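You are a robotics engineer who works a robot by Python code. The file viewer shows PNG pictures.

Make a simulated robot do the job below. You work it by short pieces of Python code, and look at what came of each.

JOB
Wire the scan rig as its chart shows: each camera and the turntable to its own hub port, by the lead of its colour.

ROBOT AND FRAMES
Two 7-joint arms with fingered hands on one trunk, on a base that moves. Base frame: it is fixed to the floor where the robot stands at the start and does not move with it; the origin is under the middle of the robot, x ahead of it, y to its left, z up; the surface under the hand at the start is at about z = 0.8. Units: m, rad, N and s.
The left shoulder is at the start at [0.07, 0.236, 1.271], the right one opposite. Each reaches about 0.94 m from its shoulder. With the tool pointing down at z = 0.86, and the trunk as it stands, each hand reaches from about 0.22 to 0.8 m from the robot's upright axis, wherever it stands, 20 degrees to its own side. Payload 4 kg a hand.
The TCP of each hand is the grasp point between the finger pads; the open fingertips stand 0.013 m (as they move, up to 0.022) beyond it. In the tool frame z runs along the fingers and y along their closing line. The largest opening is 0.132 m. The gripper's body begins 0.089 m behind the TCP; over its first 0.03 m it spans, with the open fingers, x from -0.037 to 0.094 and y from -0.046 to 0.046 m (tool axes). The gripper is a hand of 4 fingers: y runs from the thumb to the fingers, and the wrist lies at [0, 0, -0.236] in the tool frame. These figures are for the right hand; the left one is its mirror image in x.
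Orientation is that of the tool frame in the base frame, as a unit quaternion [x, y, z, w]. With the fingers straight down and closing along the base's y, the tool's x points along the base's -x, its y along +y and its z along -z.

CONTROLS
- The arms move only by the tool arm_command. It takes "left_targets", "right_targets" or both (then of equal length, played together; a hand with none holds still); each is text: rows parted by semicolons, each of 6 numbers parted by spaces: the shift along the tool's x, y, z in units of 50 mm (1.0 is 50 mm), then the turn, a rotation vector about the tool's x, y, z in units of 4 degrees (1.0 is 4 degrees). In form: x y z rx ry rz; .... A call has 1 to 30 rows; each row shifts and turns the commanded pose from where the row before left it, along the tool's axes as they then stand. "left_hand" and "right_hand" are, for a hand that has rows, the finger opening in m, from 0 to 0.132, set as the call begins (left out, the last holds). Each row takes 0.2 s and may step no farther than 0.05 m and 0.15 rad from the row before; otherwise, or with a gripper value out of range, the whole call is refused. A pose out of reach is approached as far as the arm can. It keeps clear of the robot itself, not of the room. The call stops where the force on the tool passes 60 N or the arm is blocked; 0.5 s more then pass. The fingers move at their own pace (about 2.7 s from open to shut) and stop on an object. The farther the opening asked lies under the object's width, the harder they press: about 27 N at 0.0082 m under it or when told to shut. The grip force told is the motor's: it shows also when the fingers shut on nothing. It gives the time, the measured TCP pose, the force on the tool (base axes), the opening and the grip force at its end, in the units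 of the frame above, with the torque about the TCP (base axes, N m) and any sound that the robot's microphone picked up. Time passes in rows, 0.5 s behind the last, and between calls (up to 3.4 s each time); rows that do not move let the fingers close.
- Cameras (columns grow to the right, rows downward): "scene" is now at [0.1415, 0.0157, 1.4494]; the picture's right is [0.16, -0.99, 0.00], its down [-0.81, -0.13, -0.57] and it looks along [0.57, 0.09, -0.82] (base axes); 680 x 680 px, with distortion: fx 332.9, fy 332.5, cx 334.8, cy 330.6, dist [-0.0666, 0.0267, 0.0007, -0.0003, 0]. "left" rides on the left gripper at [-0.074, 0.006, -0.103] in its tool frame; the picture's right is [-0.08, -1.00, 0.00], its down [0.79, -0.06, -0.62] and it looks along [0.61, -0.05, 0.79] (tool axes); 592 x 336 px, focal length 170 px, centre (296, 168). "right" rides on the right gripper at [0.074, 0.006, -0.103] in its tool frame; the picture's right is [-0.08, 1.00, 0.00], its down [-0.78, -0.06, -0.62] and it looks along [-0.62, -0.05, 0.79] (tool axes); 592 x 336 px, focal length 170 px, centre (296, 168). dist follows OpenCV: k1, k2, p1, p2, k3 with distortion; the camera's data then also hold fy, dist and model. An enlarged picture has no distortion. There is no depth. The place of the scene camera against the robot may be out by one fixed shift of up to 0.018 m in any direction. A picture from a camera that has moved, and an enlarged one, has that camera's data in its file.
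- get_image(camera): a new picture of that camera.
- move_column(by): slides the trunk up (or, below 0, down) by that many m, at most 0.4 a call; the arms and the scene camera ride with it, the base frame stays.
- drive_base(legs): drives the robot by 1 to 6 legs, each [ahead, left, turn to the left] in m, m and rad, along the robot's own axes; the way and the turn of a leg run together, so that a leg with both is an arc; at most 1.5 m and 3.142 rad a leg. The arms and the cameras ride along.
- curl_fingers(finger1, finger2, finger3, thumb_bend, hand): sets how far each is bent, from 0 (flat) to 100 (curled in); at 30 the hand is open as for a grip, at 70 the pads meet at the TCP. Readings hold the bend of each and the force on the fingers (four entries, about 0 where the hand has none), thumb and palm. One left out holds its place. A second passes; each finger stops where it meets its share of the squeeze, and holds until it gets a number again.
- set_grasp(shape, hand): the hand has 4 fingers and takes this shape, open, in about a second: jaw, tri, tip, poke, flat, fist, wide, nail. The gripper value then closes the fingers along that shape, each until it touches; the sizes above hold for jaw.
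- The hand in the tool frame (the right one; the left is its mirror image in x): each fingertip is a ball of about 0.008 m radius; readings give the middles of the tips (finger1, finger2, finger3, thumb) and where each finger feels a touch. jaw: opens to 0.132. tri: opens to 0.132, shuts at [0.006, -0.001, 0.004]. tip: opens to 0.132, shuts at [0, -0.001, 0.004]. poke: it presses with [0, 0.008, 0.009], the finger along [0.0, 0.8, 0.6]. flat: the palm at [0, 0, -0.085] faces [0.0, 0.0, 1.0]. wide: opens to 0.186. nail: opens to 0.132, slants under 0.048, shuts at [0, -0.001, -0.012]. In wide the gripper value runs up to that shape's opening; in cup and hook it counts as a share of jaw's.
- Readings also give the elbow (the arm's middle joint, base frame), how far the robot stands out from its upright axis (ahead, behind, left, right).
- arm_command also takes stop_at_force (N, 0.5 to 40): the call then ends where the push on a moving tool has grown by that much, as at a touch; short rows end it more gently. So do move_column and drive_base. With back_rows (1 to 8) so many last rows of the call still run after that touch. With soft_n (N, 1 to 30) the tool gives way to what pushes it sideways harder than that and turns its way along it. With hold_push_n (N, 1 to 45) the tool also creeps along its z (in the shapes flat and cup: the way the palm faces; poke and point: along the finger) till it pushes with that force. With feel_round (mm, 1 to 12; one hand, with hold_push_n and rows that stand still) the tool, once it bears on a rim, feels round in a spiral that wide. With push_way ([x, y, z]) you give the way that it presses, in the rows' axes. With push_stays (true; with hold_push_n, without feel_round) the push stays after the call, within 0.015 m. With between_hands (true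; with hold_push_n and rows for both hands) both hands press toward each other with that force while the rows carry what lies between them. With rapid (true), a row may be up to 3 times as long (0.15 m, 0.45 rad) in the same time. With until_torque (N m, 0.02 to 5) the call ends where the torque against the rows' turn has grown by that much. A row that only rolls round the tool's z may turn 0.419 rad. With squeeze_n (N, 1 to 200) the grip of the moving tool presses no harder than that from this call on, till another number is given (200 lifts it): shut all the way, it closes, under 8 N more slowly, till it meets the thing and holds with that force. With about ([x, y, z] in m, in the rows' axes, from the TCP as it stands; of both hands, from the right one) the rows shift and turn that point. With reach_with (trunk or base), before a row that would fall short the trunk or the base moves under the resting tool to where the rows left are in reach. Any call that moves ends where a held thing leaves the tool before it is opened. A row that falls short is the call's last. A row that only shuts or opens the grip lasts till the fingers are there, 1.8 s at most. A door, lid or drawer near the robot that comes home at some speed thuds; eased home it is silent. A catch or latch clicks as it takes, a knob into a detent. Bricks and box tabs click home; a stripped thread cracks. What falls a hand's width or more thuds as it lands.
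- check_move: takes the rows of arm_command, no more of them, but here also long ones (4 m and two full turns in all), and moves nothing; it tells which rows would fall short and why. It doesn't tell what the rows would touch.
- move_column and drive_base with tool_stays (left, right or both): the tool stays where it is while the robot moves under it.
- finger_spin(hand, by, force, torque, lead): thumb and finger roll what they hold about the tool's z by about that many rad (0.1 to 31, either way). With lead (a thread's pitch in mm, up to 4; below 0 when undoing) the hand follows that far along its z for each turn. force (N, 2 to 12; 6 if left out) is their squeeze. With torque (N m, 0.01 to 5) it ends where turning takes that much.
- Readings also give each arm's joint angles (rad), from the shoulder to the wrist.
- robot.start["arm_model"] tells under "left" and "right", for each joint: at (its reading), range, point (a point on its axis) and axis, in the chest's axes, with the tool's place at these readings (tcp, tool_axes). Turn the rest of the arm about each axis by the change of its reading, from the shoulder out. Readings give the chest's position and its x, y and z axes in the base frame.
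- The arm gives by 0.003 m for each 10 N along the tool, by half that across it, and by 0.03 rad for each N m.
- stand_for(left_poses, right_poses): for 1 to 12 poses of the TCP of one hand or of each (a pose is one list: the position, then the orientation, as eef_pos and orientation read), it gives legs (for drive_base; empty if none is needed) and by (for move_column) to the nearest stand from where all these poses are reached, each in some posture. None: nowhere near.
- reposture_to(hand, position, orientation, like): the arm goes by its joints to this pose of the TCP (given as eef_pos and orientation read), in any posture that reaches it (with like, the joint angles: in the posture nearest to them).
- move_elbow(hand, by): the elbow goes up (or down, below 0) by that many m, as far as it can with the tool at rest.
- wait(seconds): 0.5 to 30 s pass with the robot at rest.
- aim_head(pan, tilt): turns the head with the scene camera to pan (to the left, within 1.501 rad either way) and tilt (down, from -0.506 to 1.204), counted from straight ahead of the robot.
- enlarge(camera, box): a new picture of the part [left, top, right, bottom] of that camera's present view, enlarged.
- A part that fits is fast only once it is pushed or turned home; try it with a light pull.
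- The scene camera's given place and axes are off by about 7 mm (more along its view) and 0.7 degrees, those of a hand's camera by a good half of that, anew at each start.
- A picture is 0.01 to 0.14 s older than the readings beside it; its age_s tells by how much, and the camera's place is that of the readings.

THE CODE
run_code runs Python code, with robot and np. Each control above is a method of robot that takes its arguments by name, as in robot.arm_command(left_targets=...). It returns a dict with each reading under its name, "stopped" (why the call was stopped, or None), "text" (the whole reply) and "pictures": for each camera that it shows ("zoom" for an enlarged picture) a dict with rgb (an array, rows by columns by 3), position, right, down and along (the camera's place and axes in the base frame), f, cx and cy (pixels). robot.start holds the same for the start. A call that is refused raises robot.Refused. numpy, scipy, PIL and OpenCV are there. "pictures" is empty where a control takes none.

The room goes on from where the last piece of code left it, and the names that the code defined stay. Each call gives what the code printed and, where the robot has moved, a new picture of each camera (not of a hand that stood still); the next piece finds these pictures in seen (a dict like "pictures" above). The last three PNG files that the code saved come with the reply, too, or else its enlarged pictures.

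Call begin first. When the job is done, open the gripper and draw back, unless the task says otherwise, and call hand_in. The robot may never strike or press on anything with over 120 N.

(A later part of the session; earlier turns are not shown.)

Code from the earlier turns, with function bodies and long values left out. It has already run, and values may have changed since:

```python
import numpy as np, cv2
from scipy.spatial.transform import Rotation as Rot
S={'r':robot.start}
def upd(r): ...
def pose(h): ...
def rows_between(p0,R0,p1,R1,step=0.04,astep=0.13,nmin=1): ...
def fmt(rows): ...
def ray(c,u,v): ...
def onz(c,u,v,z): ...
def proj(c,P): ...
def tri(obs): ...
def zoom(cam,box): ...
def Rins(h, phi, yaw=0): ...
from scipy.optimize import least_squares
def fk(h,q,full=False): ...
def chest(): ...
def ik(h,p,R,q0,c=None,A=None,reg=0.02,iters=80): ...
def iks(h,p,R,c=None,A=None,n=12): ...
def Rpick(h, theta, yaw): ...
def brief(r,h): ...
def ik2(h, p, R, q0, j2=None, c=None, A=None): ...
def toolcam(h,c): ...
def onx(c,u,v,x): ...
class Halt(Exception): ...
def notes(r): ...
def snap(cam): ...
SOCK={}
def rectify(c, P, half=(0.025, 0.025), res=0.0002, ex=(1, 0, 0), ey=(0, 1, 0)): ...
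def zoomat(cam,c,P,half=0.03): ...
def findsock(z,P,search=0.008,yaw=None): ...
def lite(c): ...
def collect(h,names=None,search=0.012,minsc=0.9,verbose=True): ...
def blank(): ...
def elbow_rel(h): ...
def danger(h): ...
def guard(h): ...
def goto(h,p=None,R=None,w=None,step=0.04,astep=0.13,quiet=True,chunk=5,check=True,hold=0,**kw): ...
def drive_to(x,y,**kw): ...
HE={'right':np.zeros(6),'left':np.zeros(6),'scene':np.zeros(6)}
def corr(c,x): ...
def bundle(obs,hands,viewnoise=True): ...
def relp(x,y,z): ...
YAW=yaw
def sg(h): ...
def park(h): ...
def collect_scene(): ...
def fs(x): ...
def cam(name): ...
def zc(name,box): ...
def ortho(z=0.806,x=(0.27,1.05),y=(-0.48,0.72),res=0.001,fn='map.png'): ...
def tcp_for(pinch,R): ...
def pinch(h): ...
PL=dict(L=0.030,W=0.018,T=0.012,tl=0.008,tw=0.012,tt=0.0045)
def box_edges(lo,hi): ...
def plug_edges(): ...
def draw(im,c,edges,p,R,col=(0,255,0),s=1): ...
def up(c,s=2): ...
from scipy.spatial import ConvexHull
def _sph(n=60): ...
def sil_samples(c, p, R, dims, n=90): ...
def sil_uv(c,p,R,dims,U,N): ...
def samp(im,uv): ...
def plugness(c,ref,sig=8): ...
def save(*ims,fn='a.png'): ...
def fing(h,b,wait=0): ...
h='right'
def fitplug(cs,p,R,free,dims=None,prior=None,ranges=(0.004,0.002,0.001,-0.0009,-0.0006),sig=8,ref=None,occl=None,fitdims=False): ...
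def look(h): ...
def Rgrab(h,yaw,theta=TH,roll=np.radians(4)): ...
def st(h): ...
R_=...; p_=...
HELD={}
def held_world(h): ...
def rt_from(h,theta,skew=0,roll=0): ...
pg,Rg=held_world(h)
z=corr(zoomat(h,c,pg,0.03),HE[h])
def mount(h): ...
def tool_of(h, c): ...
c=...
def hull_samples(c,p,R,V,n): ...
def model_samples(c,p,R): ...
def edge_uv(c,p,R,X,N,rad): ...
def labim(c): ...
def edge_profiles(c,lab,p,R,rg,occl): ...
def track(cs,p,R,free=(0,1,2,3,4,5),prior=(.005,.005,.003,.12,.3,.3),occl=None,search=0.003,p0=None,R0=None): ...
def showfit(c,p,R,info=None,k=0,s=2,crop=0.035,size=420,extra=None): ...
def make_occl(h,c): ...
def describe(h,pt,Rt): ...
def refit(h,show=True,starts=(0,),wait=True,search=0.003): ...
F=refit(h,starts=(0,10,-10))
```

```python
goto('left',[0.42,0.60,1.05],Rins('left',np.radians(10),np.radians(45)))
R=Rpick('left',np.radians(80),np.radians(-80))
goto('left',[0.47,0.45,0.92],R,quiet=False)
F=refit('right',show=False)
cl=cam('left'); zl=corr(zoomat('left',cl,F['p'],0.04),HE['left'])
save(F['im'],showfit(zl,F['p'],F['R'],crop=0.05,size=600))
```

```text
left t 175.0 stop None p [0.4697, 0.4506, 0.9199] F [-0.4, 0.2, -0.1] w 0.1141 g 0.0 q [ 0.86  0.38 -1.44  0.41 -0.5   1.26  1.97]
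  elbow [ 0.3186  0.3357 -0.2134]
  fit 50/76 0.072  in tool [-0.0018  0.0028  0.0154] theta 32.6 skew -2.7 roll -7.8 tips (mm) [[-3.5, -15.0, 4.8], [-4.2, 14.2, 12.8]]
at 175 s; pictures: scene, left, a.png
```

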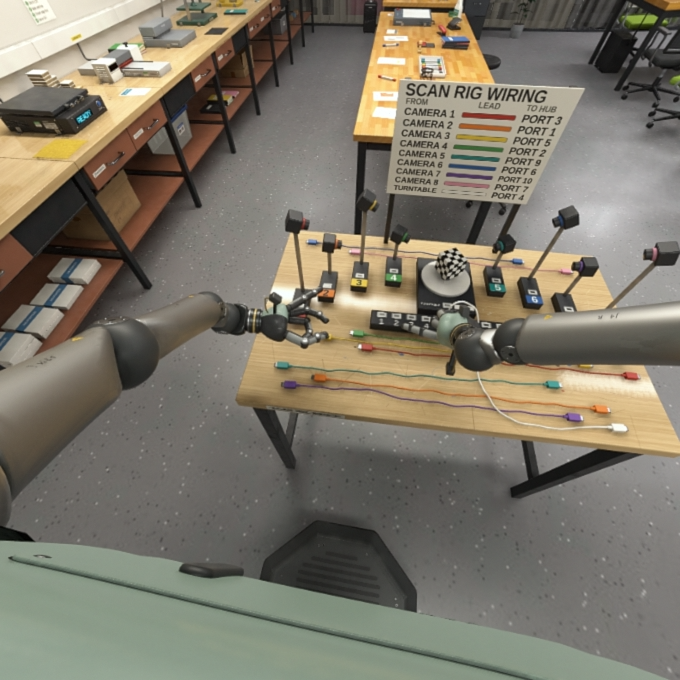

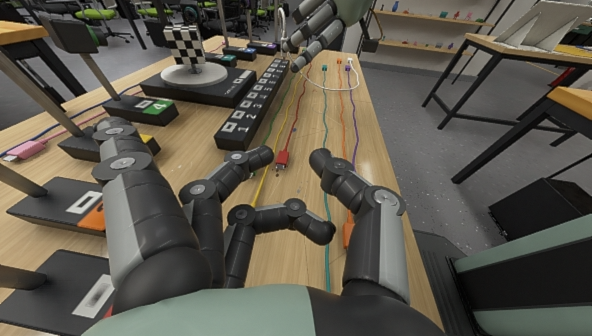

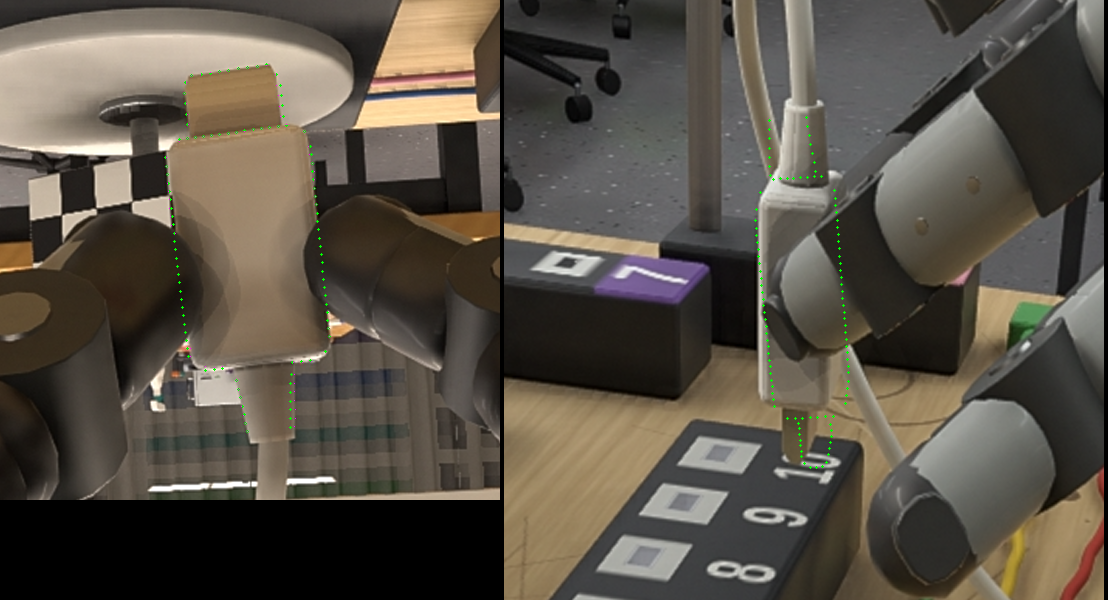

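```python
def track2(cs,p,R,occls,prior=(.005,.005,.005,.2,.3,.3),rgs=(0.002,0.0015,0.001,0.0007,0.0005),offsd=0.001):
    labs=[labim(c) for c in cs]; p=np.array(p,float); p0,R0=p.copy(),R; off=np.zeros((len(cs),3))
    sh=lambda c,o: dict(c,position=c['position']+o)
    for rg in rgs:
        data=[]
        for k,(c,lab,oc) in enumerate(zip(cs,labs,occls)):
            X,N,rad,part,uv,t,g,ppm=edge_profiles(sh(c,off[k]),lab,p,R,rg,oc)
            j=(g*(1-0.25*(t/t.max())**2)).argmax(1); I=np.arange(len(j)); ok=(j>0)&(j<len(t)-1)&(g[I,j]>0.25); j=np.clip(j,1,len(t)-2)
            den=g[I,j-1]-2*g[I,j]+g[I,j+1]; o=t[j]+np.clip((g[I,j-1]-g[I,j+1])/(2*np.where(np.abs(den)<1e-6,-1e-6,den)),-1,1)
            data.append((c,X[ok],N[ok],(uv+N*o[:,None])[ok],ppm,rad[ok],part[ok],len(ok)))
        def f(x):
            pp,RR=p+R.apply(x[:3]),R*Rot.from_rotvec(x[3:6]); o=off.copy(); o[1:]+=x[6:].reshape(-1,3)
            r=[((edge_uv(sh(c,o[k]),pp,RR,X,N,rad)-tg)*N).sum(1)/ppm/0.00015 for k,(c,X,N,tg,ppm,rad,part,nt) in enumerate(data)]
            return np.concatenate(r+[o[1:].ravel()/offsd,np.r_[R0.inv().apply(pp-p0),(R0.inv()*RR).as_rotvec()]/np.array(prior)])
        ne=3*len(cs)-3
        s=least_squares(f,np.zeros(6+ne),loss='cauchy',f_scale=rg/0.0006,x_scale=np.r_[[.001]*3,[.05]*3,[.001]*ne])
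        p,R=p+R.apply(s.x[:3]),R*Rot.from_rotvec(s.x[3:6]); off[1:]+=s.x[6:].reshape(-1,3)
    res=s.fun[:-6-ne]*0.15
    return p,R,dict(n=[len(d[1]) for d in data],inl=int((np.abs(res)<0.15).sum()),med=round(float(np.median(np.abs(res))),3),data=data,res=res,off=off,cs=[sh(c,o) for c,o in zip(cs,off)])
zr=F['z']; tp,tR=F['tool']; oc=make_occl('right',F['c'])
Rt=rt_from('right',40)*Rot.from_euler('zx',[2.9,0],True); pt=np.array([-0.0012,0.0028,0.0145])
p_,R_,info=track2([zr,zl],tp+tR.apply(pt),tR*Rt,[oc,oc])
print(info['n'],info['inl'],info['med'],info['off']*1000); describe('right',tR.inv().apply(p_-tp),tR.inv()*R_)
save(showfit(zr,p_,R_,info,0,crop=0.028,size=640),showfit(info['cs'][1],p_,R_,info,1,crop=0.028,size=640))
n0=info['n'][0]; d=info['data'][0]
for nm,m in dict(front=(d[6]==0)&(d[1][:,0]>0.013),rear=(d[6]==0)&(d[1][:,0]<-0.013),sideF=(d[6]==0)&(d[1][:,0]>0)&(d[1][:,0]<0.013),sideR=(d[6]==0)&(d[1][:,0]<0)&(d[1][:,0]>-0.013),tip=(d[6]==1)&(d[1][:,0]>0.0215),tside=(d[6]==1)&(d[1][:,0]<0.0215),relief=d[6]==2).items(): print(nm,info['res'][:n0][m].round(2))
```

```text
[79, 70] 88 0.107 [[ 0.      0.      0.    ]
 [-1.6923 -0.6933 -0.7673]]
  in tool [-0.0013  0.0028  0.0139] theta 39.9 skew -3.3 roll -1.7 tips (mm) [[-3.9, -14.2, 4.4], [-4.7, 15.7, 9.0]]
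front [ 0.12 -0.02  0.02  0.02  0.04  0.04  0.05  0.06  0.06  0.04  0.07  0.05 -0.04  0.01]
rear [0.05 0.02 0.04 0.25 0.15]
sideF [ 0.56 -0.06 -0.52 -0.51 -0.47 -0.37 -0.4  -0.37 -0.29 -0.22 -0.16  0.01 -0.02 -0.01 -0.4  -0.4  -0.26 -0.04 -0.02 -0.04]
sideR [-0.05  0.02  0.11  0.26 -0.13]
tip [ 0.02 -0.65 -0.65 -0.64 -0.65 -0.65 -0.65 -0.64 -0.65 -0.65 -0.12]
tside [0.07 0.04 0.03 0.07 0.06 0.06 0.05 0.04]
relief [ 0.26 -0.08 -0.07 -0.06 -0.04 -0.06 -0.03 -0.03  0.29 -0.07 -0.09  0.18 -0.18 -0.18 -0.16 -0.15]
at 175 s; pictures: a.png
```

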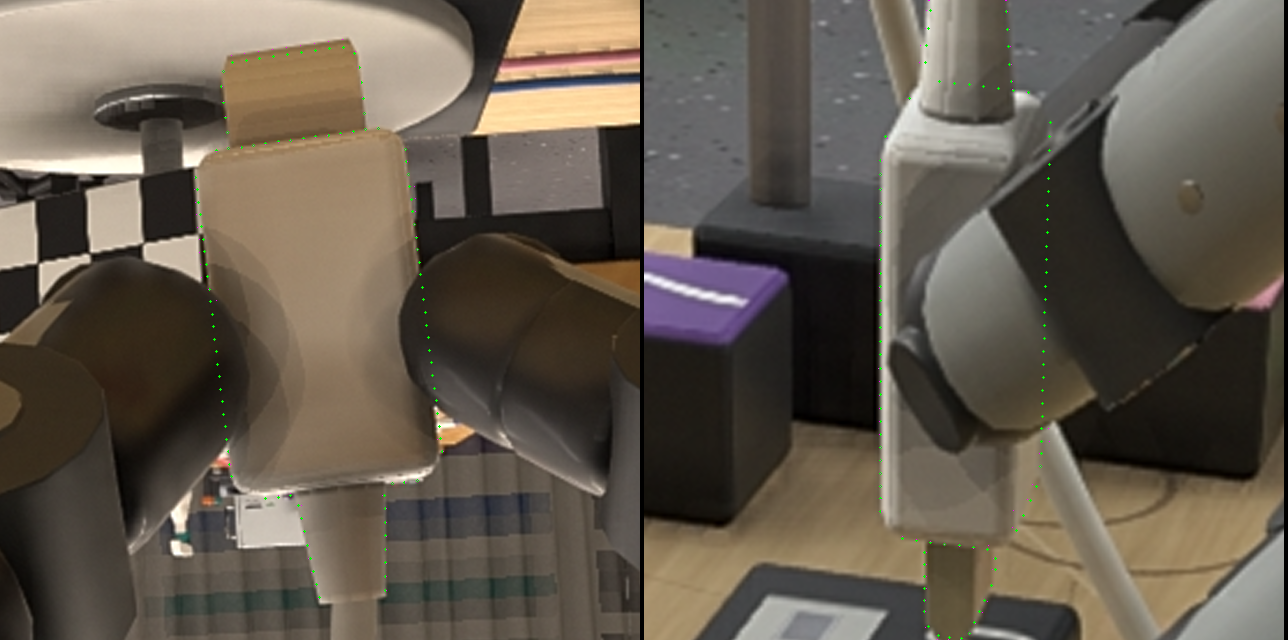

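```python
PL.update(tl=0.0089)
import inspect
def model_samples(c,p,R):
    L,W,T,r,tl=PL['L'],PL['W'],PL['T'],PL['r'],PL['tl']; ppm=c['f']/((p-c['position'])@c['along'])
    V=np.array([[x,y,z] for x in (-1,1) for y in (-1,1) for z in (-1,1)],float)*(np.array([L,W,T])/2-r)
    X,N,Hb=hull_samples(c,p,R,V,80)
    keep=~((X[:,0]<-L/2+r+1e-4)&(np.abs(X[:,1])<0.0045))
    X,N=X[keep],N[keep]; rad=np.full(len(X),r); part=np.zeros(len(X),int)
    w0=PL.get('tw',0.012)/2
    Vt=np.array([[x,y*w,z*t] for x,w,t in ((L/2,w0,.00225),(L/2+tl-0.0015,w0,.00225),(L/2+tl,w0-.0005,.0016)) for y in (-1,1) for z in (-1,1)])
    Xt,Nt,_=hull_samples(c,p,R,Vt,36)
    a0,a1=proj(c,p+R.apply([[-L/2,0,0],[-L/2-0.01,0,0]])); d=(a1-a0)/np.linalg.norm(a1-a0); nn=np.array([d[1],-d[0]])
    ts=np.linspace(0.1,0.92,8); Xr=np.tile(np.c_[-L/2-0.01*ts,0*ts,0*ts],(2,1)); Nr=np.r_[np.tile(nn,(8,1)),np.tile(-nn,(8,1))]; rr=np.tile(PL.get('r0',0.004)-0.0011*ts,2)
    for Xi,Ni,ri,k in ((Xt,Nt,np.zeros(len(Xt)),1),(Xr,Nr,rr,2)):
        uv=edge_uv(c,p,R,Xi,Ni,ri); ok=np.array([cv2.pointPolygonTest(Hb,(float(u),float(v)),True)<-(r+0.0006)*ppm for u,v in uv],bool)
        X=np.r_[X,Xi[ok]];N=np.r_[N,Ni[ok]];rad=np.r_[rad,ri[ok]];part=np.r_[part,np.full(ok.sum(),k)]
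    return X,N,rad,part
PL['tw']=0.0119
p_,R_,info=track2([zr,zl],p_,R_,[oc,oc]); print(info['inl'],info['med'],info['off']*1000); describe('right',tR.inv().apply(p_-tp),tR.inv()*R_)
H2=(tR.inv().apply(p_-tp),tR.inv()*R_); HELD['right']=H2
F=refit('right',show=False,wait=False); HELD['right']=H2
goto('left',[0.36,0.50,0.97])
drive_to(-0.05,0.33)
def Rsock(yaw=None):
    y=YAW if yaw is None else yaw
    x=np.array([0,0,-1.]); z=np.array([-np.cos(y),-np.sin(y),0]); return Rot.from_matrix(np.c_[x,np.cross(z,x),z])
TIP=lambda: np.array([PL['L']/2+PL['tl'],0,0])
def hand_for(h,k,above,d=(0,0)):
    pt,Rt=HELD[h]; Rp=Rsock(); R=Rp*Rt.inv()
    return SOCK[k]+[d[0],d[1],above]-Rp.apply(TIP())-R.apply(pt),R
h='right'
p,R=hand_for(h,'tt',0.045); goto(h,p,R,step=0.02,quiet=False)
F=refit(h,show=False);HELD[h]=H2
z=corr(zoomat(h,F['c'],SOCK['tt'],0.03),HE[h]); Q,s,im=findsock(z,SOCK['tt']); print(Q,s,(Q-SOCK['tt'])*1000)
save(F['im'],im)
```

```text
115 0.063 [[ 0.      0.      0.    ]
 [-1.4972 -0.672  -0.7859]]
  in tool [-0.0014  0.0028  0.0141] theta 39.9 skew -3.2 roll -1.9 tips (mm) [[-3.9, -14.3, 4.6], [-4.8, 15.6, 9.3]]
  fit 60/82 0.036  in tool [-0.0013  0.0028  0.014 ] theta 39.8 skew -3.3 roll -1.5 tips (mm) [[-3.9, -14.2, 4.6], [-4.7, 15.6, 9.1]]
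base [-0.0489, 0.3296, 0.003] None
right t 180.2 stop None p [0.6585, 0.1173, 0.9089] F [-0.4, 0.2, 0.1] w 0.105 g 6.6 q [ 1.26  0.59 -2.16  1.39 -0.01 -0.67  0.53]
  elbow [ 0.3472  0.4072 -0.107 ]
  fit 64/82 0.052  in tool [-0.0016  0.0028  0.0145] theta 38.8 skew -3.2 roll -1.8 tips (mm) [[-3.8, -14.3, 5.2], [-4.7, 15.6, 9.9]]
[0.6698 0.1218 0.8293] 0.97064394 [0.338  0.4871 0.    ]
at 181 s; pictures: scene, right, left, a.png
```

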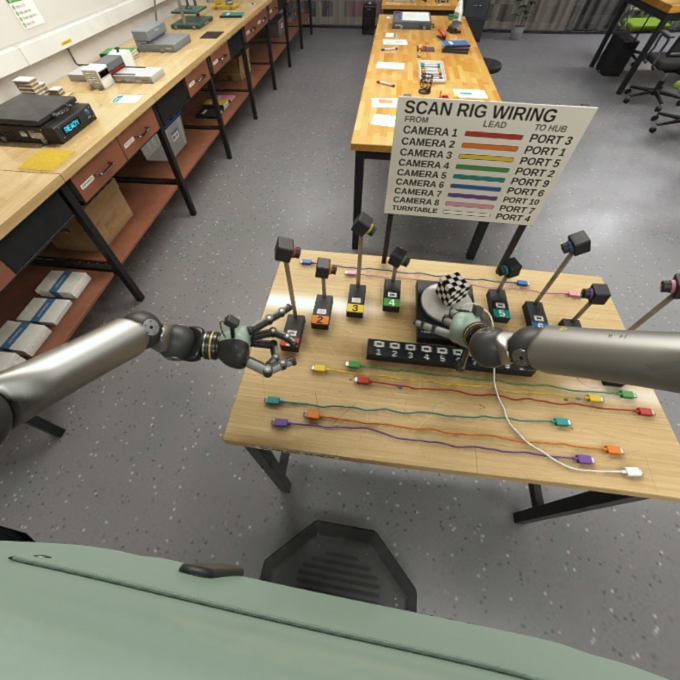

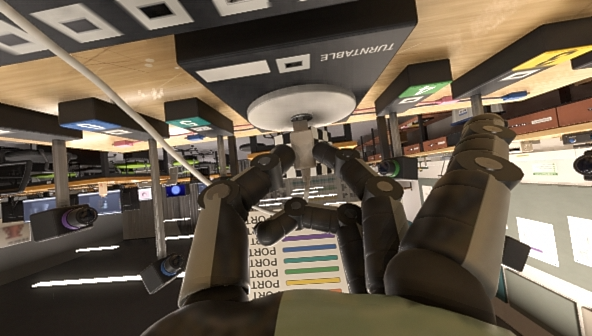

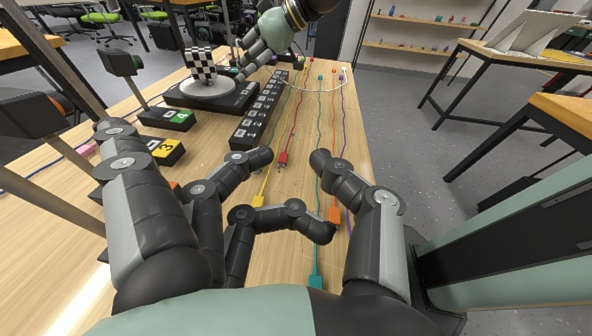

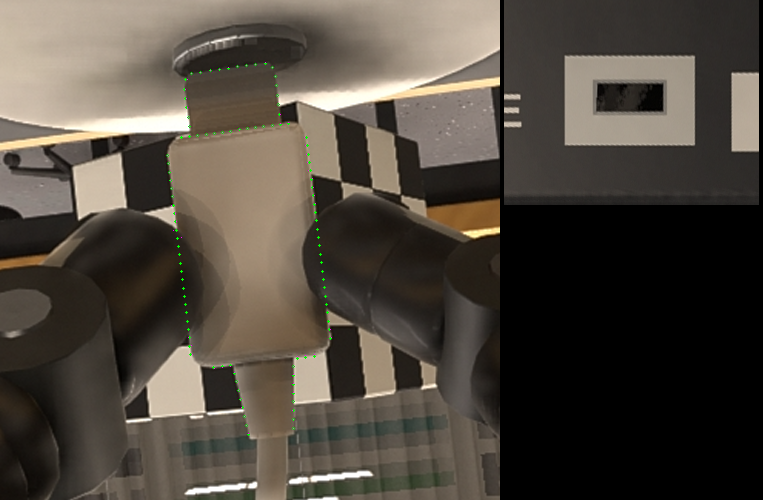

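```python
def nudge(h,d,rot=None,about=None,step=0.01,hold=0,**kw):
    # shift by d (base axes), and turn by rot (rotvec, base axes) about a base point
    p0,R0=pose(h); p1=p0+np.array(d,float); R1=R0
    if rot is not None:
        Q=Rot.from_rotvec(rot); R1=Q*R0
        if about is not None: p1=p1+(about+Q.apply(p0-about)-p0)
    rows=rows_between(p0,R0,p1,R1,step,0.06)+[np.zeros(6)]*hold
    r=upd(robot.arm_command(**{h+'_targets':fmt(rows)},**kw))
    if r['stopped'] and 'stop_at_force' not in kw: brief(r,h); raise Halt(r['stopped'])
    return r
def tipworld(h,c):
    p,R=tool_of(h,c); pt,Rt=HELD[h]; Rp=R*Rt; return p+R.apply(pt)+Rp.apply(TIP()),Rp
def sock_edges(P,yaw=None):
    Rz=Rot.from_euler('z',YAW if yaw is None else yaw); E=[]
    for a,b in ((0.009,0.013),(0.003,0.007)):
        V=[P+Rz.apply([x*a,y*b,0]) for x,y in ((1,1),(1,-1),(-1,-1),(-1,1))]; E+=[(V[i-1],V[i]) for i in range(4)]
    return E
def view_ins(h,k,c,size=560,crop=0.03):
    T,Rp=tipworld(h,c); z=corr(zoomat(h,c,(T+SOCK[k])/2+[0,0,0.008],0.034),HE[h]); 
    pc=T-Rp.apply(TIP()); u,v=proj(z,(T+SOCK[k])/2+[0,0,0.006])[0]; hw=crop*z['f']/((T-z['position'])@z['along']); a=size/2/hw
    M=np.array([[-a,0,size/2+u*a-(a+1)/2],[0,-a,size/2*0.8+v*a-(a+1)/2]]); im=cv2.warpAffine(z['rgb'],M,(size,int(size*0.8)),flags=cv2.INTER_CUBIC)
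    Tq=lambda q:tuple(int(round(x)) for x in (-(q[0]-u)*a+size/2-0.5,-(q[1]-v)*a+size/2*0.8-0.5))
    X,N,rad,part=model_samples(z,pc,Rp)
    for q in edge_uv(z,pc,Rp,X,N,rad): cv2.circle(im,Tq(q),1,(0,255,0),-1)
    for A,B in sock_edges(SOCK[k]):
        for t in np.linspace(0,1,6): cv2.circle(im,Tq(proj(z,A*t+B*(1-t))[0]),1,(255,0,0),-1)
    return im
c=F['c']; T,Rp=tipworld(h,c)
nudge(h,SOCK['tt']+[0,0,0.012]-T,rot=(Rsock()*Rp.inv()).as_rotvec(),about=T)
c=look(h); T,Rp=tipworld(h,c); print((T-SOCK['tt'])*1000,np.degrees((Rsock()*Rp.inv()).as_rotvec()))
z=corr(zoomat(h,c,SOCK['tt'],0.03),HE[h]); Q,s,im=findsock(z,SOCK['tt']); print(Q,s,(Q-SOCK['tt'])*1000)
nudge(h,SOCK['tt']+[0,0,0.003]-T)
c=look(h); T,Rp=tipworld(h,c); print((T-SOCK['tt'])*1000); st(h)
save(view_ins(h,'tt',c))
```

```text
[-0.8324 -0.0719 12.4228] [-0.2757  0.2383 -0.153 ]
[0.6709 0.121  0.8293] 0.9591183 [ 1.3619 -0.2732  0.    ]
[-1.1907  0.3193  2.2609]
  pinch [0.6621 0.1188 0.8602] tips [-0.0005, 0.0171, 0.0082] [-0.0001, -0.0128, 0.0037] ff [0.1, 6.9, 0.1, 0.1, 6.2, 0.0] F [-0.3, 0.8, -1.2] touch [None, [0.0003, 0.0115, 0.0077], None, [-0.0024, -0.0051, 0.0075]]
at 184 s; pictures: scene, right, a.png
```

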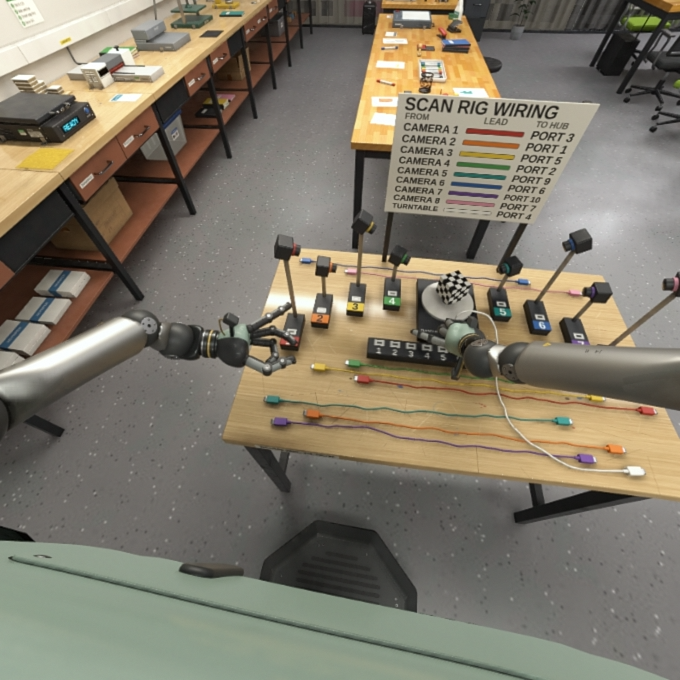

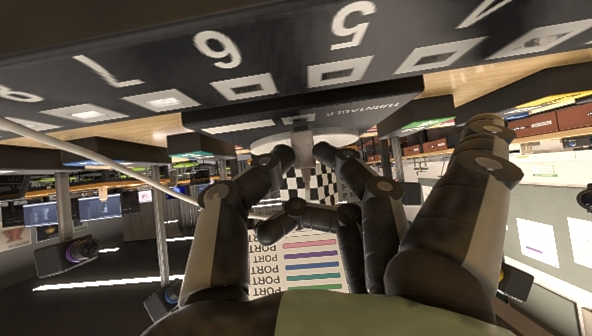

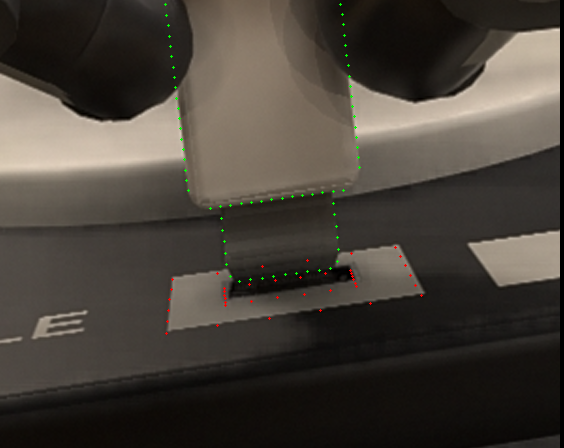

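```python
nudge(h,[0.0017,-0.0007,0])
c=look(h); T,Rp=tipworld(h,c); print((T-SOCK['tt'])*1000); i1=view_ins(h,'tt',c)
r=nudge(h,[0,0,-0.012],step=0.001,stop_at_force=3); notes(r); st(h)
c=look(h); T,Rp=tipworld(h,c); print((T-SOCK['tt'])*1000); st(h)
save(i1,view_ins(h,'tt',c))
```

```text
[ 2.1223 -0.8972  1.9101]
  >> stopped in row 5 (right hand): the force on the tool changed by as much as was asked; the commanded pose now lies on the row's line, as far along as the tool got
  pinch [0.6623 0.1185 0.8592] tips [-0.0005, 0.0171, 0.0082] [-0.0001, -0.0128, 0.0037] ff [0.0, 7.0, 0.0, 0.0, 6.5, 0.0] F [0.1, -0.9, 0.8] touch [None, [0.0002, 0.0118, 0.0081], None, [-0.0019, -0.0062, 0.0066]]
[ 3.3358 -0.2467  0.9549]
  pinch [0.6623 0.1184 0.8592] tips [-0.0005, 0.0171, 0.0082] [-0.0001, -0.0128, 0.0037] ff [0.1, 7.0, 0.0, 0.1, 6.5, 0.0] F [-1.0, 0.2, 0.4] touch [None, [-0.0001, 0.0117, 0.0077], None, [-0.0016, -0.0063, 0.0067]]
at 187 s; pictures: scene, a.png
```

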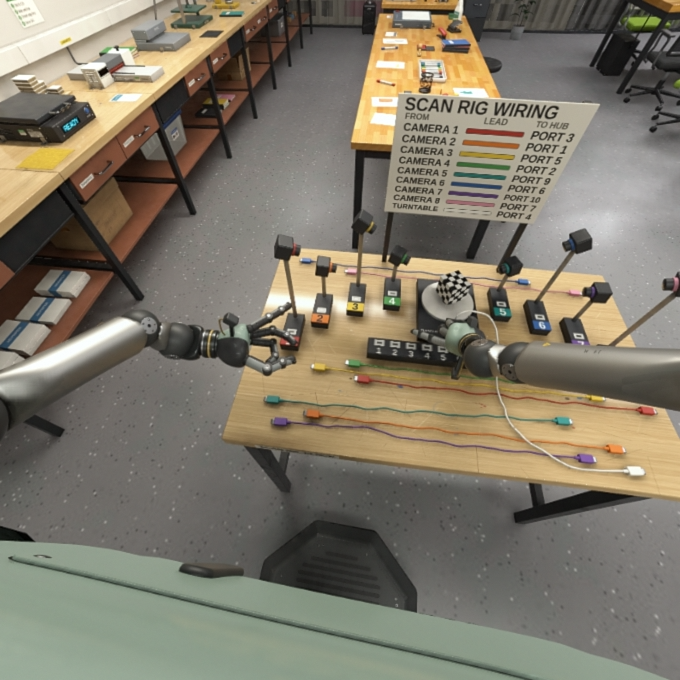

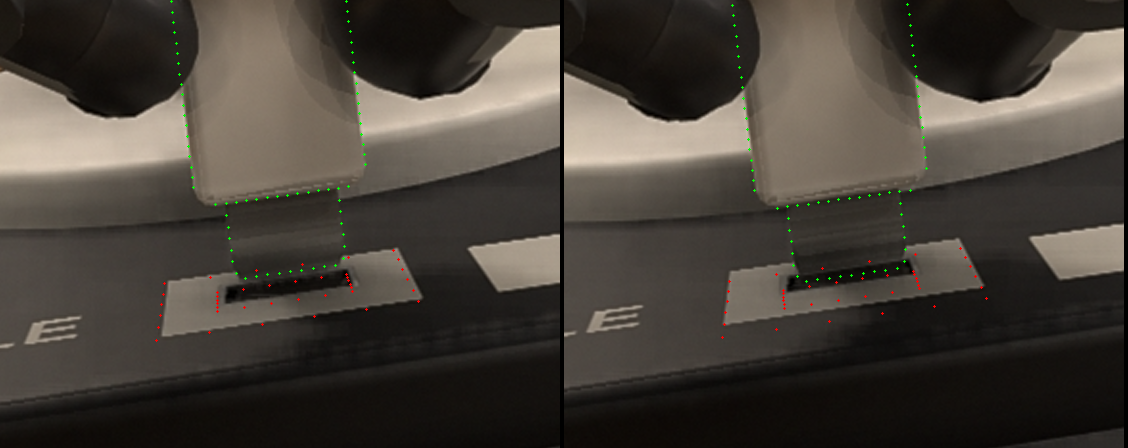

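```python
FR=(0.009,0.013)
def fitframe(z,P,yaw=None,search=0.003,occl=None):
    Rz=Rot.from_euler('z',YAW if yaw is None else yaw); a,b=FR; P=np.array(P,float); P0=P.copy()
    g=cv2.GaussianBlur(np.sqrt(z['rgb'].min(2).astype(np.float32)),(0,0),0.8)
    V=[np.array([x*a,y*b,0]) for x,y in ((1,1),(1,-1),(-1,-1),(-1,1))]; X=[];N=[];side=[]
    ctr=proj(z,P)[0]
    for i in range(4):
        A,B=Rz.apply(V[i-1]),Rz.apply(V[i]); ua,ub=proj(z,P+A)[0],proj(z,P+B)[0]; d=(ub-ua)/np.linalg.norm(ub-ua); n=np.array([d[1],-d[0]])
        if n@((ua+ub)/2-ctr)<0: n=-n
        for t in np.linspace(0.08,0.92,18): X.append(A*(1-t)+B*t);N.append(n);side.append(i)
    X,N,side=np.array(X),np.array(N),np.array(side); ppm=z['f']/((P-z['position'])@z['along'])
    def prof(P,rg):
        uv=proj(z,P+X); n=max(3,int(rg*ppm)); t=np.arange(-n-1,n+2); pr=samp(g,uv[:,None]+N[:,None]*t[None,:,None])
        G=np.clip(pr[:,:-2]-pr[:,2:],0,None); G=G/(G+1.5)
        if occl is not None: G[occl(z,uv)]=0
        return uv,t[1:-1],G
    uv,t,G=prof(P,search*1.5); s=np.arange(-int(search*ppm),int(search*ppm)+1); D=np.array(np.meshgrid(s,s)).reshape(2,-1).T
    Gb=cv2.GaussianBlur(G,(0,0),sigmaX=1.0,sigmaY=0.01)
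    idx=np.clip(np.round(D@N.T-t[0]).astype(int),0,len(t)-1); b_=D[Gb[np.arange(len(X))[None],idx].mean(1).argmax()]
    P=P+(z['right']*b_[0]+z['down']*b_[1])/ppm
    for rg in (0.0008,0.0005,0.0004):
        uv,t,G=prof(P,rg); j=G.argmax(1); I=np.arange(len(j)); ok=(j>0)&(j<len(t)-1)&(G[I,j]>0.35); j=np.clip(j,1,len(t)-2)
        den=G[I,j-1]-2*G[I,j]+G[I,j+1]; off=t[j]+np.clip((G[I,j-1]-G[I,j+1])/(2*np.where(np.abs(den)<1e-6,-1e-6,den)),-1,1); tg=uv+N*off[:,None]
        s=least_squares(lambda x:np.r_[((proj(z,x+X[ok])-tg[ok])*N[ok]).sum(1)/ppm/0.0001 if ok.any() else [],(x-P0)/0.0012],P,loss='cauchy',x_scale=0.001); P=s.x
    res=s.fun[:-3]*0.1
    return P,dict(n=[int(((side[ok]==i)&(np.abs(res)<0.12)).sum()) for i in range(4)],med=round(float(np.median(np.abs(res))),3) if len(res) else 9)
def plug_occl(pc,Rp):
    L,W,T=PL['L'],PL['W'],PL['T']
    B=[np.array([[x,y,zz] for x in (-L/2-0.01,L/2+0.0004) for y in (-W/2-4e-4,W/2+4e-4) for zz in (-T/2,T/2)]),np.array([[x,y,zz] for x in (L/2,L/2+0.0095) for y in (-.0066,.0066) for zz in (-.0023,.0023)])]
    def oc(c,uv):
        m=np.zeros(len(uv),bool)
        for V in B:
            Hh=cv2.convexHull(proj(c,pc+Rp.apply(V)).astype(np.float32)); m|=np.array([cv2.pointPolygonTest(Hh,(float(u),float(v)),False)>=0 for u,v in uv])
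        return m
    return oc
def measure(h,k,fit=True,wait=True,size=480,crop=0.026):
    if fit:
        F=refit(h,show=False,wait=wait,search=0.002); c=F['c']
    else: c=look(h) if wait else cam(h)
    T,Rp=tipworld(h,c); pc=T-Rp.apply(TIP())
    z=corr(zoomat(h,c,SOCK[k]+[0,0,min(0.008,max(0.004,(T[2]-SOCK[k][2])/2+0.004))],0.034),HE[h])
    P,inf=fitframe(z,SOCK[k],occl=plug_occl(pc,Rp))
    e=T-P; rv=(Rsock()*Rp.inv()).as_rotvec()
    print('  tip-slot mm',(e*1000).round(1),'turn needed',np.degrees(rv).round(1),'| frame',inf,((P-SOCK[k])*1000).round(1),'F',S['r'].get(h+'_mean force'))
    u,v=proj(z,P+[0,0,0.009])[0]; hw=crop*z['f']/((T-z['position'])@z['along']); a=size/2/hw
    M=np.array([[-a,0,size/2+u*a-(a+1)/2],[0,-a,size/2*0.8+v*a-(a+1)/2]]); im=cv2.warpAffine(z['rgb'],M,(size,int(size*0.8)),flags=cv2.INTER_CUBIC)
    Tq=lambda q:tuple(int(round(x)) for x in (-(q[0]-u)*a+size/2-0.5,-(q[1]-v)*a+size/2*0.8-0.5))
    X,N,rad,part=model_samples(z,pc,Rp)
    for q in edge_uv(z,pc,Rp,X,N,rad): cv2.circle(im,Tq(q),1,(0,255,0),-1)
    for A,B in sock_edges(P)[:4]:
        for t in np.linspace(0,1,6): cv2.circle(im,Tq(proj(z,A*t+B*(1-t))[0]),1,(255,0,0),-1)
    return dict(e=e,rv=rv,T=T,P=P,im=im,inf=inf,z=z,c=c,Rp=Rp,pc=pc)
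M=measure(h,'tt'); i1=M['im']
nudge(h,[0,0,0.003]); nudge(h,[-M['e'][0],-M['e'][1],0])
M=measure(h,'tt'); save(i1,M['im'])
```

```text
fit 71/82 0.045  in tool [-0.0024  0.0029  0.0152] theta 41.9 skew -3.5 roll -3.3 tips (mm) [[-4.1, -14.3, 5.6], [-5.0, 15.4, 11.0]]
  tip-slot mm [ 4.6 -0.2  0.2] turn needed [ 0.1  2.3 -1.5] | frame {'n': [18, 7, 18, 18], 'med': 0.011} [ 1.  -0.   0.8] F [0.17, 0.05, 0.58]
  fit 74/82 0.042  in tool [-0.0019  0.0029  0.0148] theta 39.2 skew -3.3 roll -3.7 tips (mm) [[-4.0, -14.3, 5.1], [-4.7, 15.4, 10.8]]
  tip-slot mm [-0.7  0.1  2.8] turn needed [-0.1 -0.5 -1.9] | frame {'n': [18, 7, 18, 18], 'med': 0.005} [-0.5 -0.3 -0. ] F [0.04, 0.02, 0.06]
at 189 s; pictures: scene, right, a.png
```

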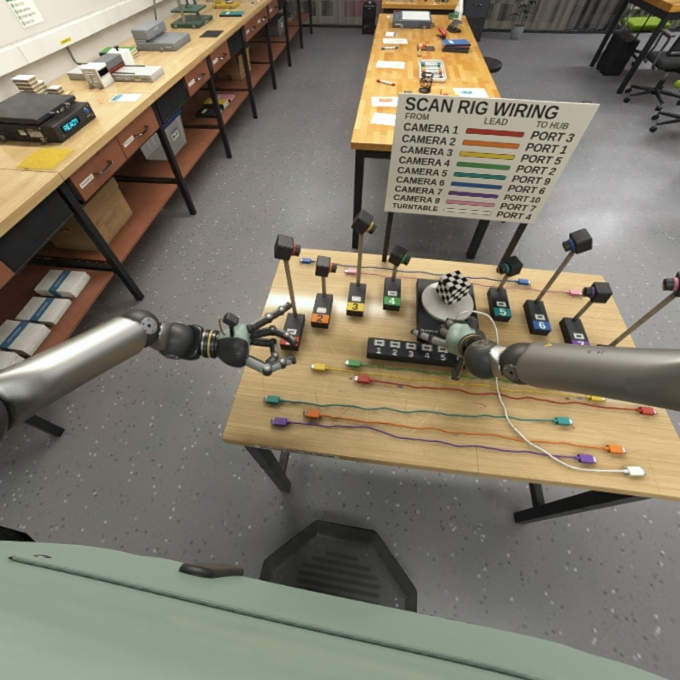

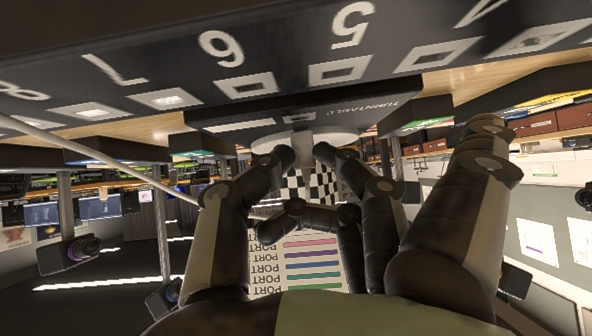

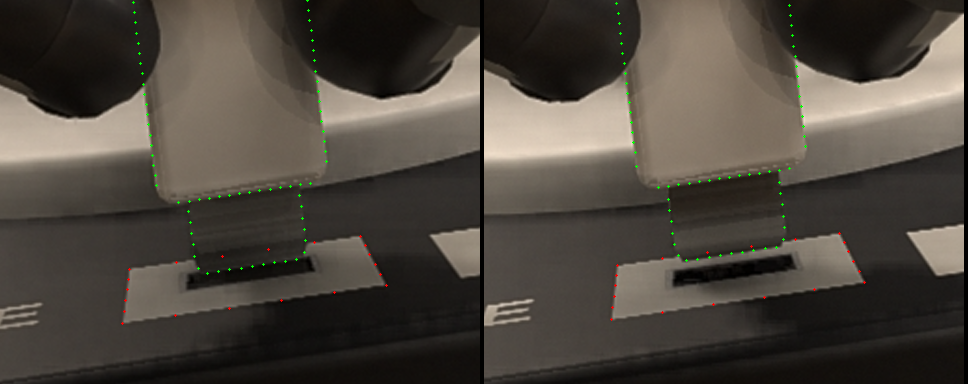

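```python
nudge(h,[0.0005,0,0],rot=[0,0,np.radians(-1.0)],about=M['T'])
r=nudge(h,[0,0,-0.013],step=0.001,stop_at_force=4); notes(r); st(h)
M=measure(h,'tt'); save(M['im'])
```

```text
>> stopped in row 5 (right hand): the held thing left the tool; the commanded pose is now the measured one
  pinch [0.6599 0.1177 0.8583] tips [-0.0004, 0.0037, 0.0045] [-0.0002, -0.0134, 0.002] ff [0.0, 0.0, 0.0, 0.0, 0.1, 0.1] F [0.9, 0.5, -0.7] touch [None, [0.0001, 0.0121, 0.0078], None, [-0.0014, -0.0058, 0.0066]]
  fit 27/72 0.097  in tool [-0.0021  0.0006  0.0134] theta 40.3 skew -0.1 roll -10.2 tips (mm) [[-4.5, -4.4, 7.2], [-5.7, 9.8, 11.3]]
  tip-slot mm [-0.9 -1.1  0.3] turn needed [-3.2  0.8 -7.1] | frame {'n': [18, 7, 18, 18], 'med': 0.009} [-0.3  0.2  0.8] F [-0.09, -0.3, -0.26]
at 192 s; pictures: scene, right, a.png
```

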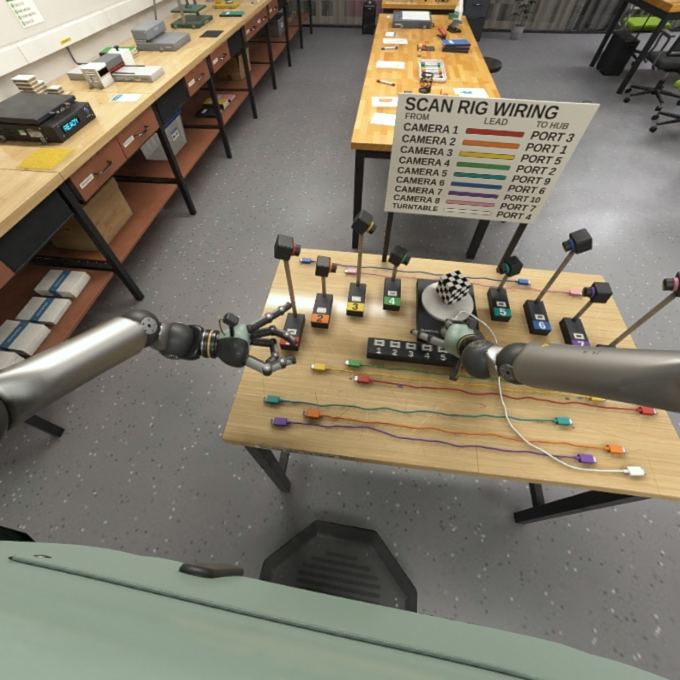

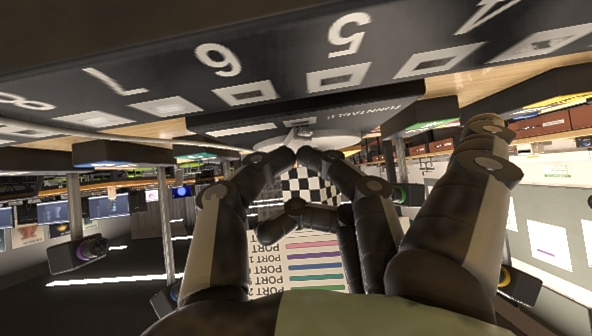

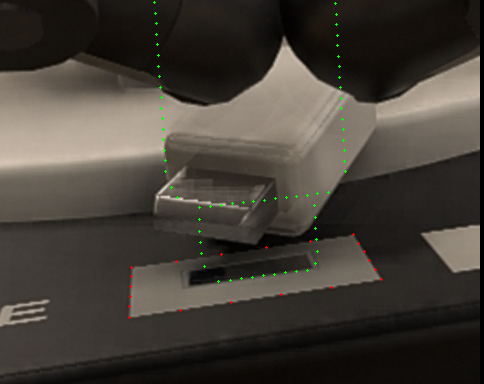

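```python
nudge(h,[-0.01,0,0.02]); fing(h,60)
nudge(h,[-0.03,0,0.03])
goto(h,[0.60,0.10,0.96],Rins(h,np.radians(10)))
c=look(h); z=corr(zoomat(h,c,[0.69,0.12,0.84],0.07),HE[h])
zl=corr(zoomat('left',cam('left'),[0.69,0.12,0.84],0.07),HE['left'])
save(z['rgb'],zl['rgb'])
```

```text
bend [0.0, 60.0, 100.0, 60.0] tips [0.0, 0.023, 0.0055] [-0.0008, -0.0252, 0.0027] ff [0.0, 0.0, 0.1, 0.1, 0.0, 0.0] F [-0.5, 1.2, 0.6]
at 198 s; pictures: scene, right, a.png
```

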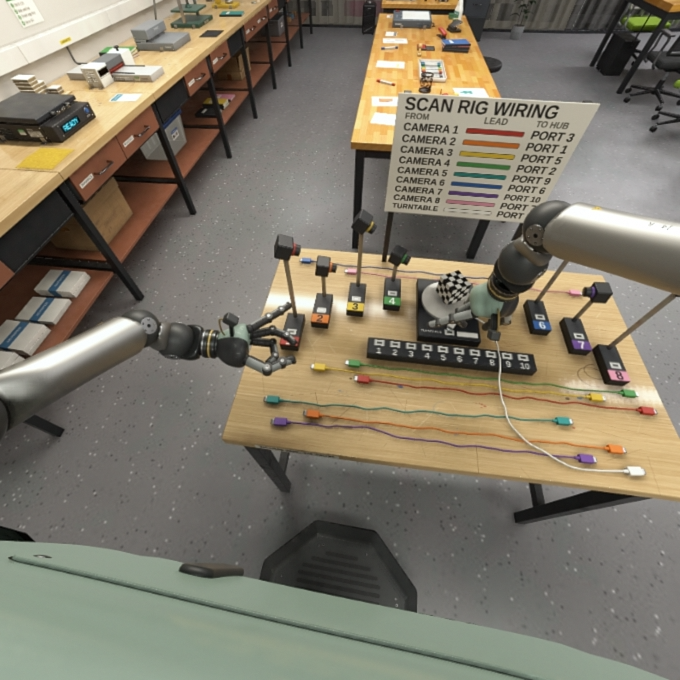

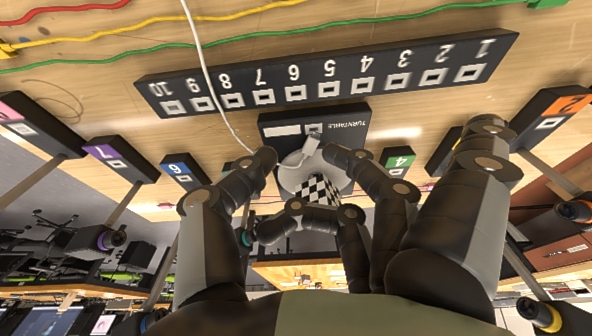

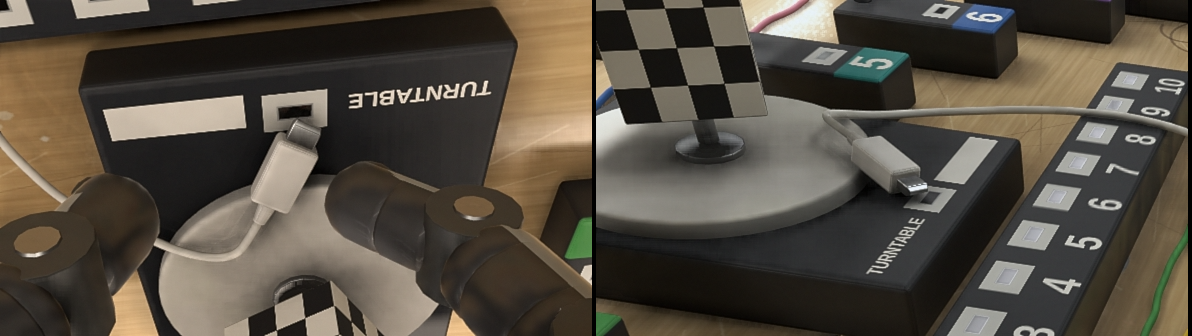

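```python
A,_=tri([(z,305,123),(zl,921-596,186)]); B,res=tri([(z,261,222),(zl,850-596,132)]); print(A,B,np.linalg.norm(A-B),res)
ax=(A-B)/np.linalg.norm(A-B); yy=np.cross([0,0,1],ax);yy/=np.linalg.norm(yy); Rp=Rot.from_matrix(np.c_[ax,yy,np.cross(ax,yy)])
pp=A-ax*0.0238
pp,Rp,info=track2([z,zl],pp,Rp,[None,None],rgs=(0.003,0.002,0.0015,0.001,0.0007,0.0005)); print(pp,Rp.as_euler('xyz',True),info['inl'],info['n'],info['med'],info['off'])
save(showfit(z,pp,Rp,info,0),showfit(info['cs'][1],pp,Rp,info,1))
```

```text
[0.6727 0.1242 0.8352] [0.7155 0.1043 0.8468] 0.04863599026761833 [array([0.3801, 2.6908]), array([2.0813, 2.0892])]
[0.6926 0.1146 0.8402] [ -8.7142  13.2722 151.9851] 108 [96, 77] 0.082 [[ 0.      0.      0.    ]
 [-0.0045  0.004   0.0029]]
at 198 s; pictures: a.png
```

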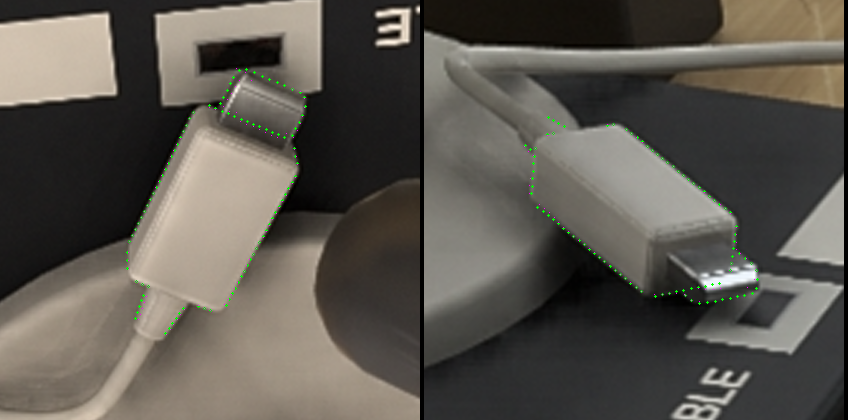

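```python
goto('right',[0.62,0.10,0.98],Rins('right',np.radians(0)))
c=look('right'); z=corr(zoomat('right',c,[0.70,0.10,0.84],0.08),HE['right'])
cl=cam('left'); zl=corr(zoomat('left',cl,[0.70,0.11,0.84],0.05),HE['left'])
def anchor(z,k,search=0.006):
    P,inf=fitframe(z,SOCK[k],search=search); print('anchor',inf,((P-SOCK[k])*1000).round(1)); return dict(z,position=z['position']+SOCK[k]-P)
z=anchor(z,'tt'); zl=anchor(zl,'tt',0.008)
A,_=tri([(z,*proj(z,[0.6727,0.1242,0.8352])[0]),(zl,*proj(zl,[0.6727,0.1242,0.8352])[0])])
pp,Rp,info=track([z],pp,Rp,search=0.004); print(pp,Rp.as_euler('xyz',True),info['inl'],info['n'],info['med'])
pp,Rp,info=track2([z,zl],pp,Rp,[None,None],rgs=(0.003,0.002,0.0015,0.001,0.0007,0.0005),offsd=0.0003); print(pp,Rp.as_euler('xyz',True),info['inl'],info['n'],info['med'],info['off'])
im,back=rectify(z,[0.70,0.10,0.839],(0.07,0.09),0.0003)
save(showfit(z,pp,Rp,info,0),showfit(info['cs'][1],pp,Rp,info,1)); save(im,zl['rgb'],fn='b.png')
```

```text
anchor {'n': [13, 5, 15, 18], 'med': 0.06} [-2.2 -1.4  2.1]
anchor {'n': [13, 7, 8, 18], 'med': 0.044} [0.2 2.7 1. ]
[0.6993 0.1157 0.83  ] [ -1.3051  22.4142 148.7777] 70 [106] 0.079
[0.6992 0.1155 0.8305] [ -3.0923  28.8521 146.223 ] 68 [105, 46] 0.193 [[ 0.      0.      0.    ]
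 [-0.0018 -0.0001  0.0001]]
at 200 s; pictures: scene, right, a.png, b.png
```

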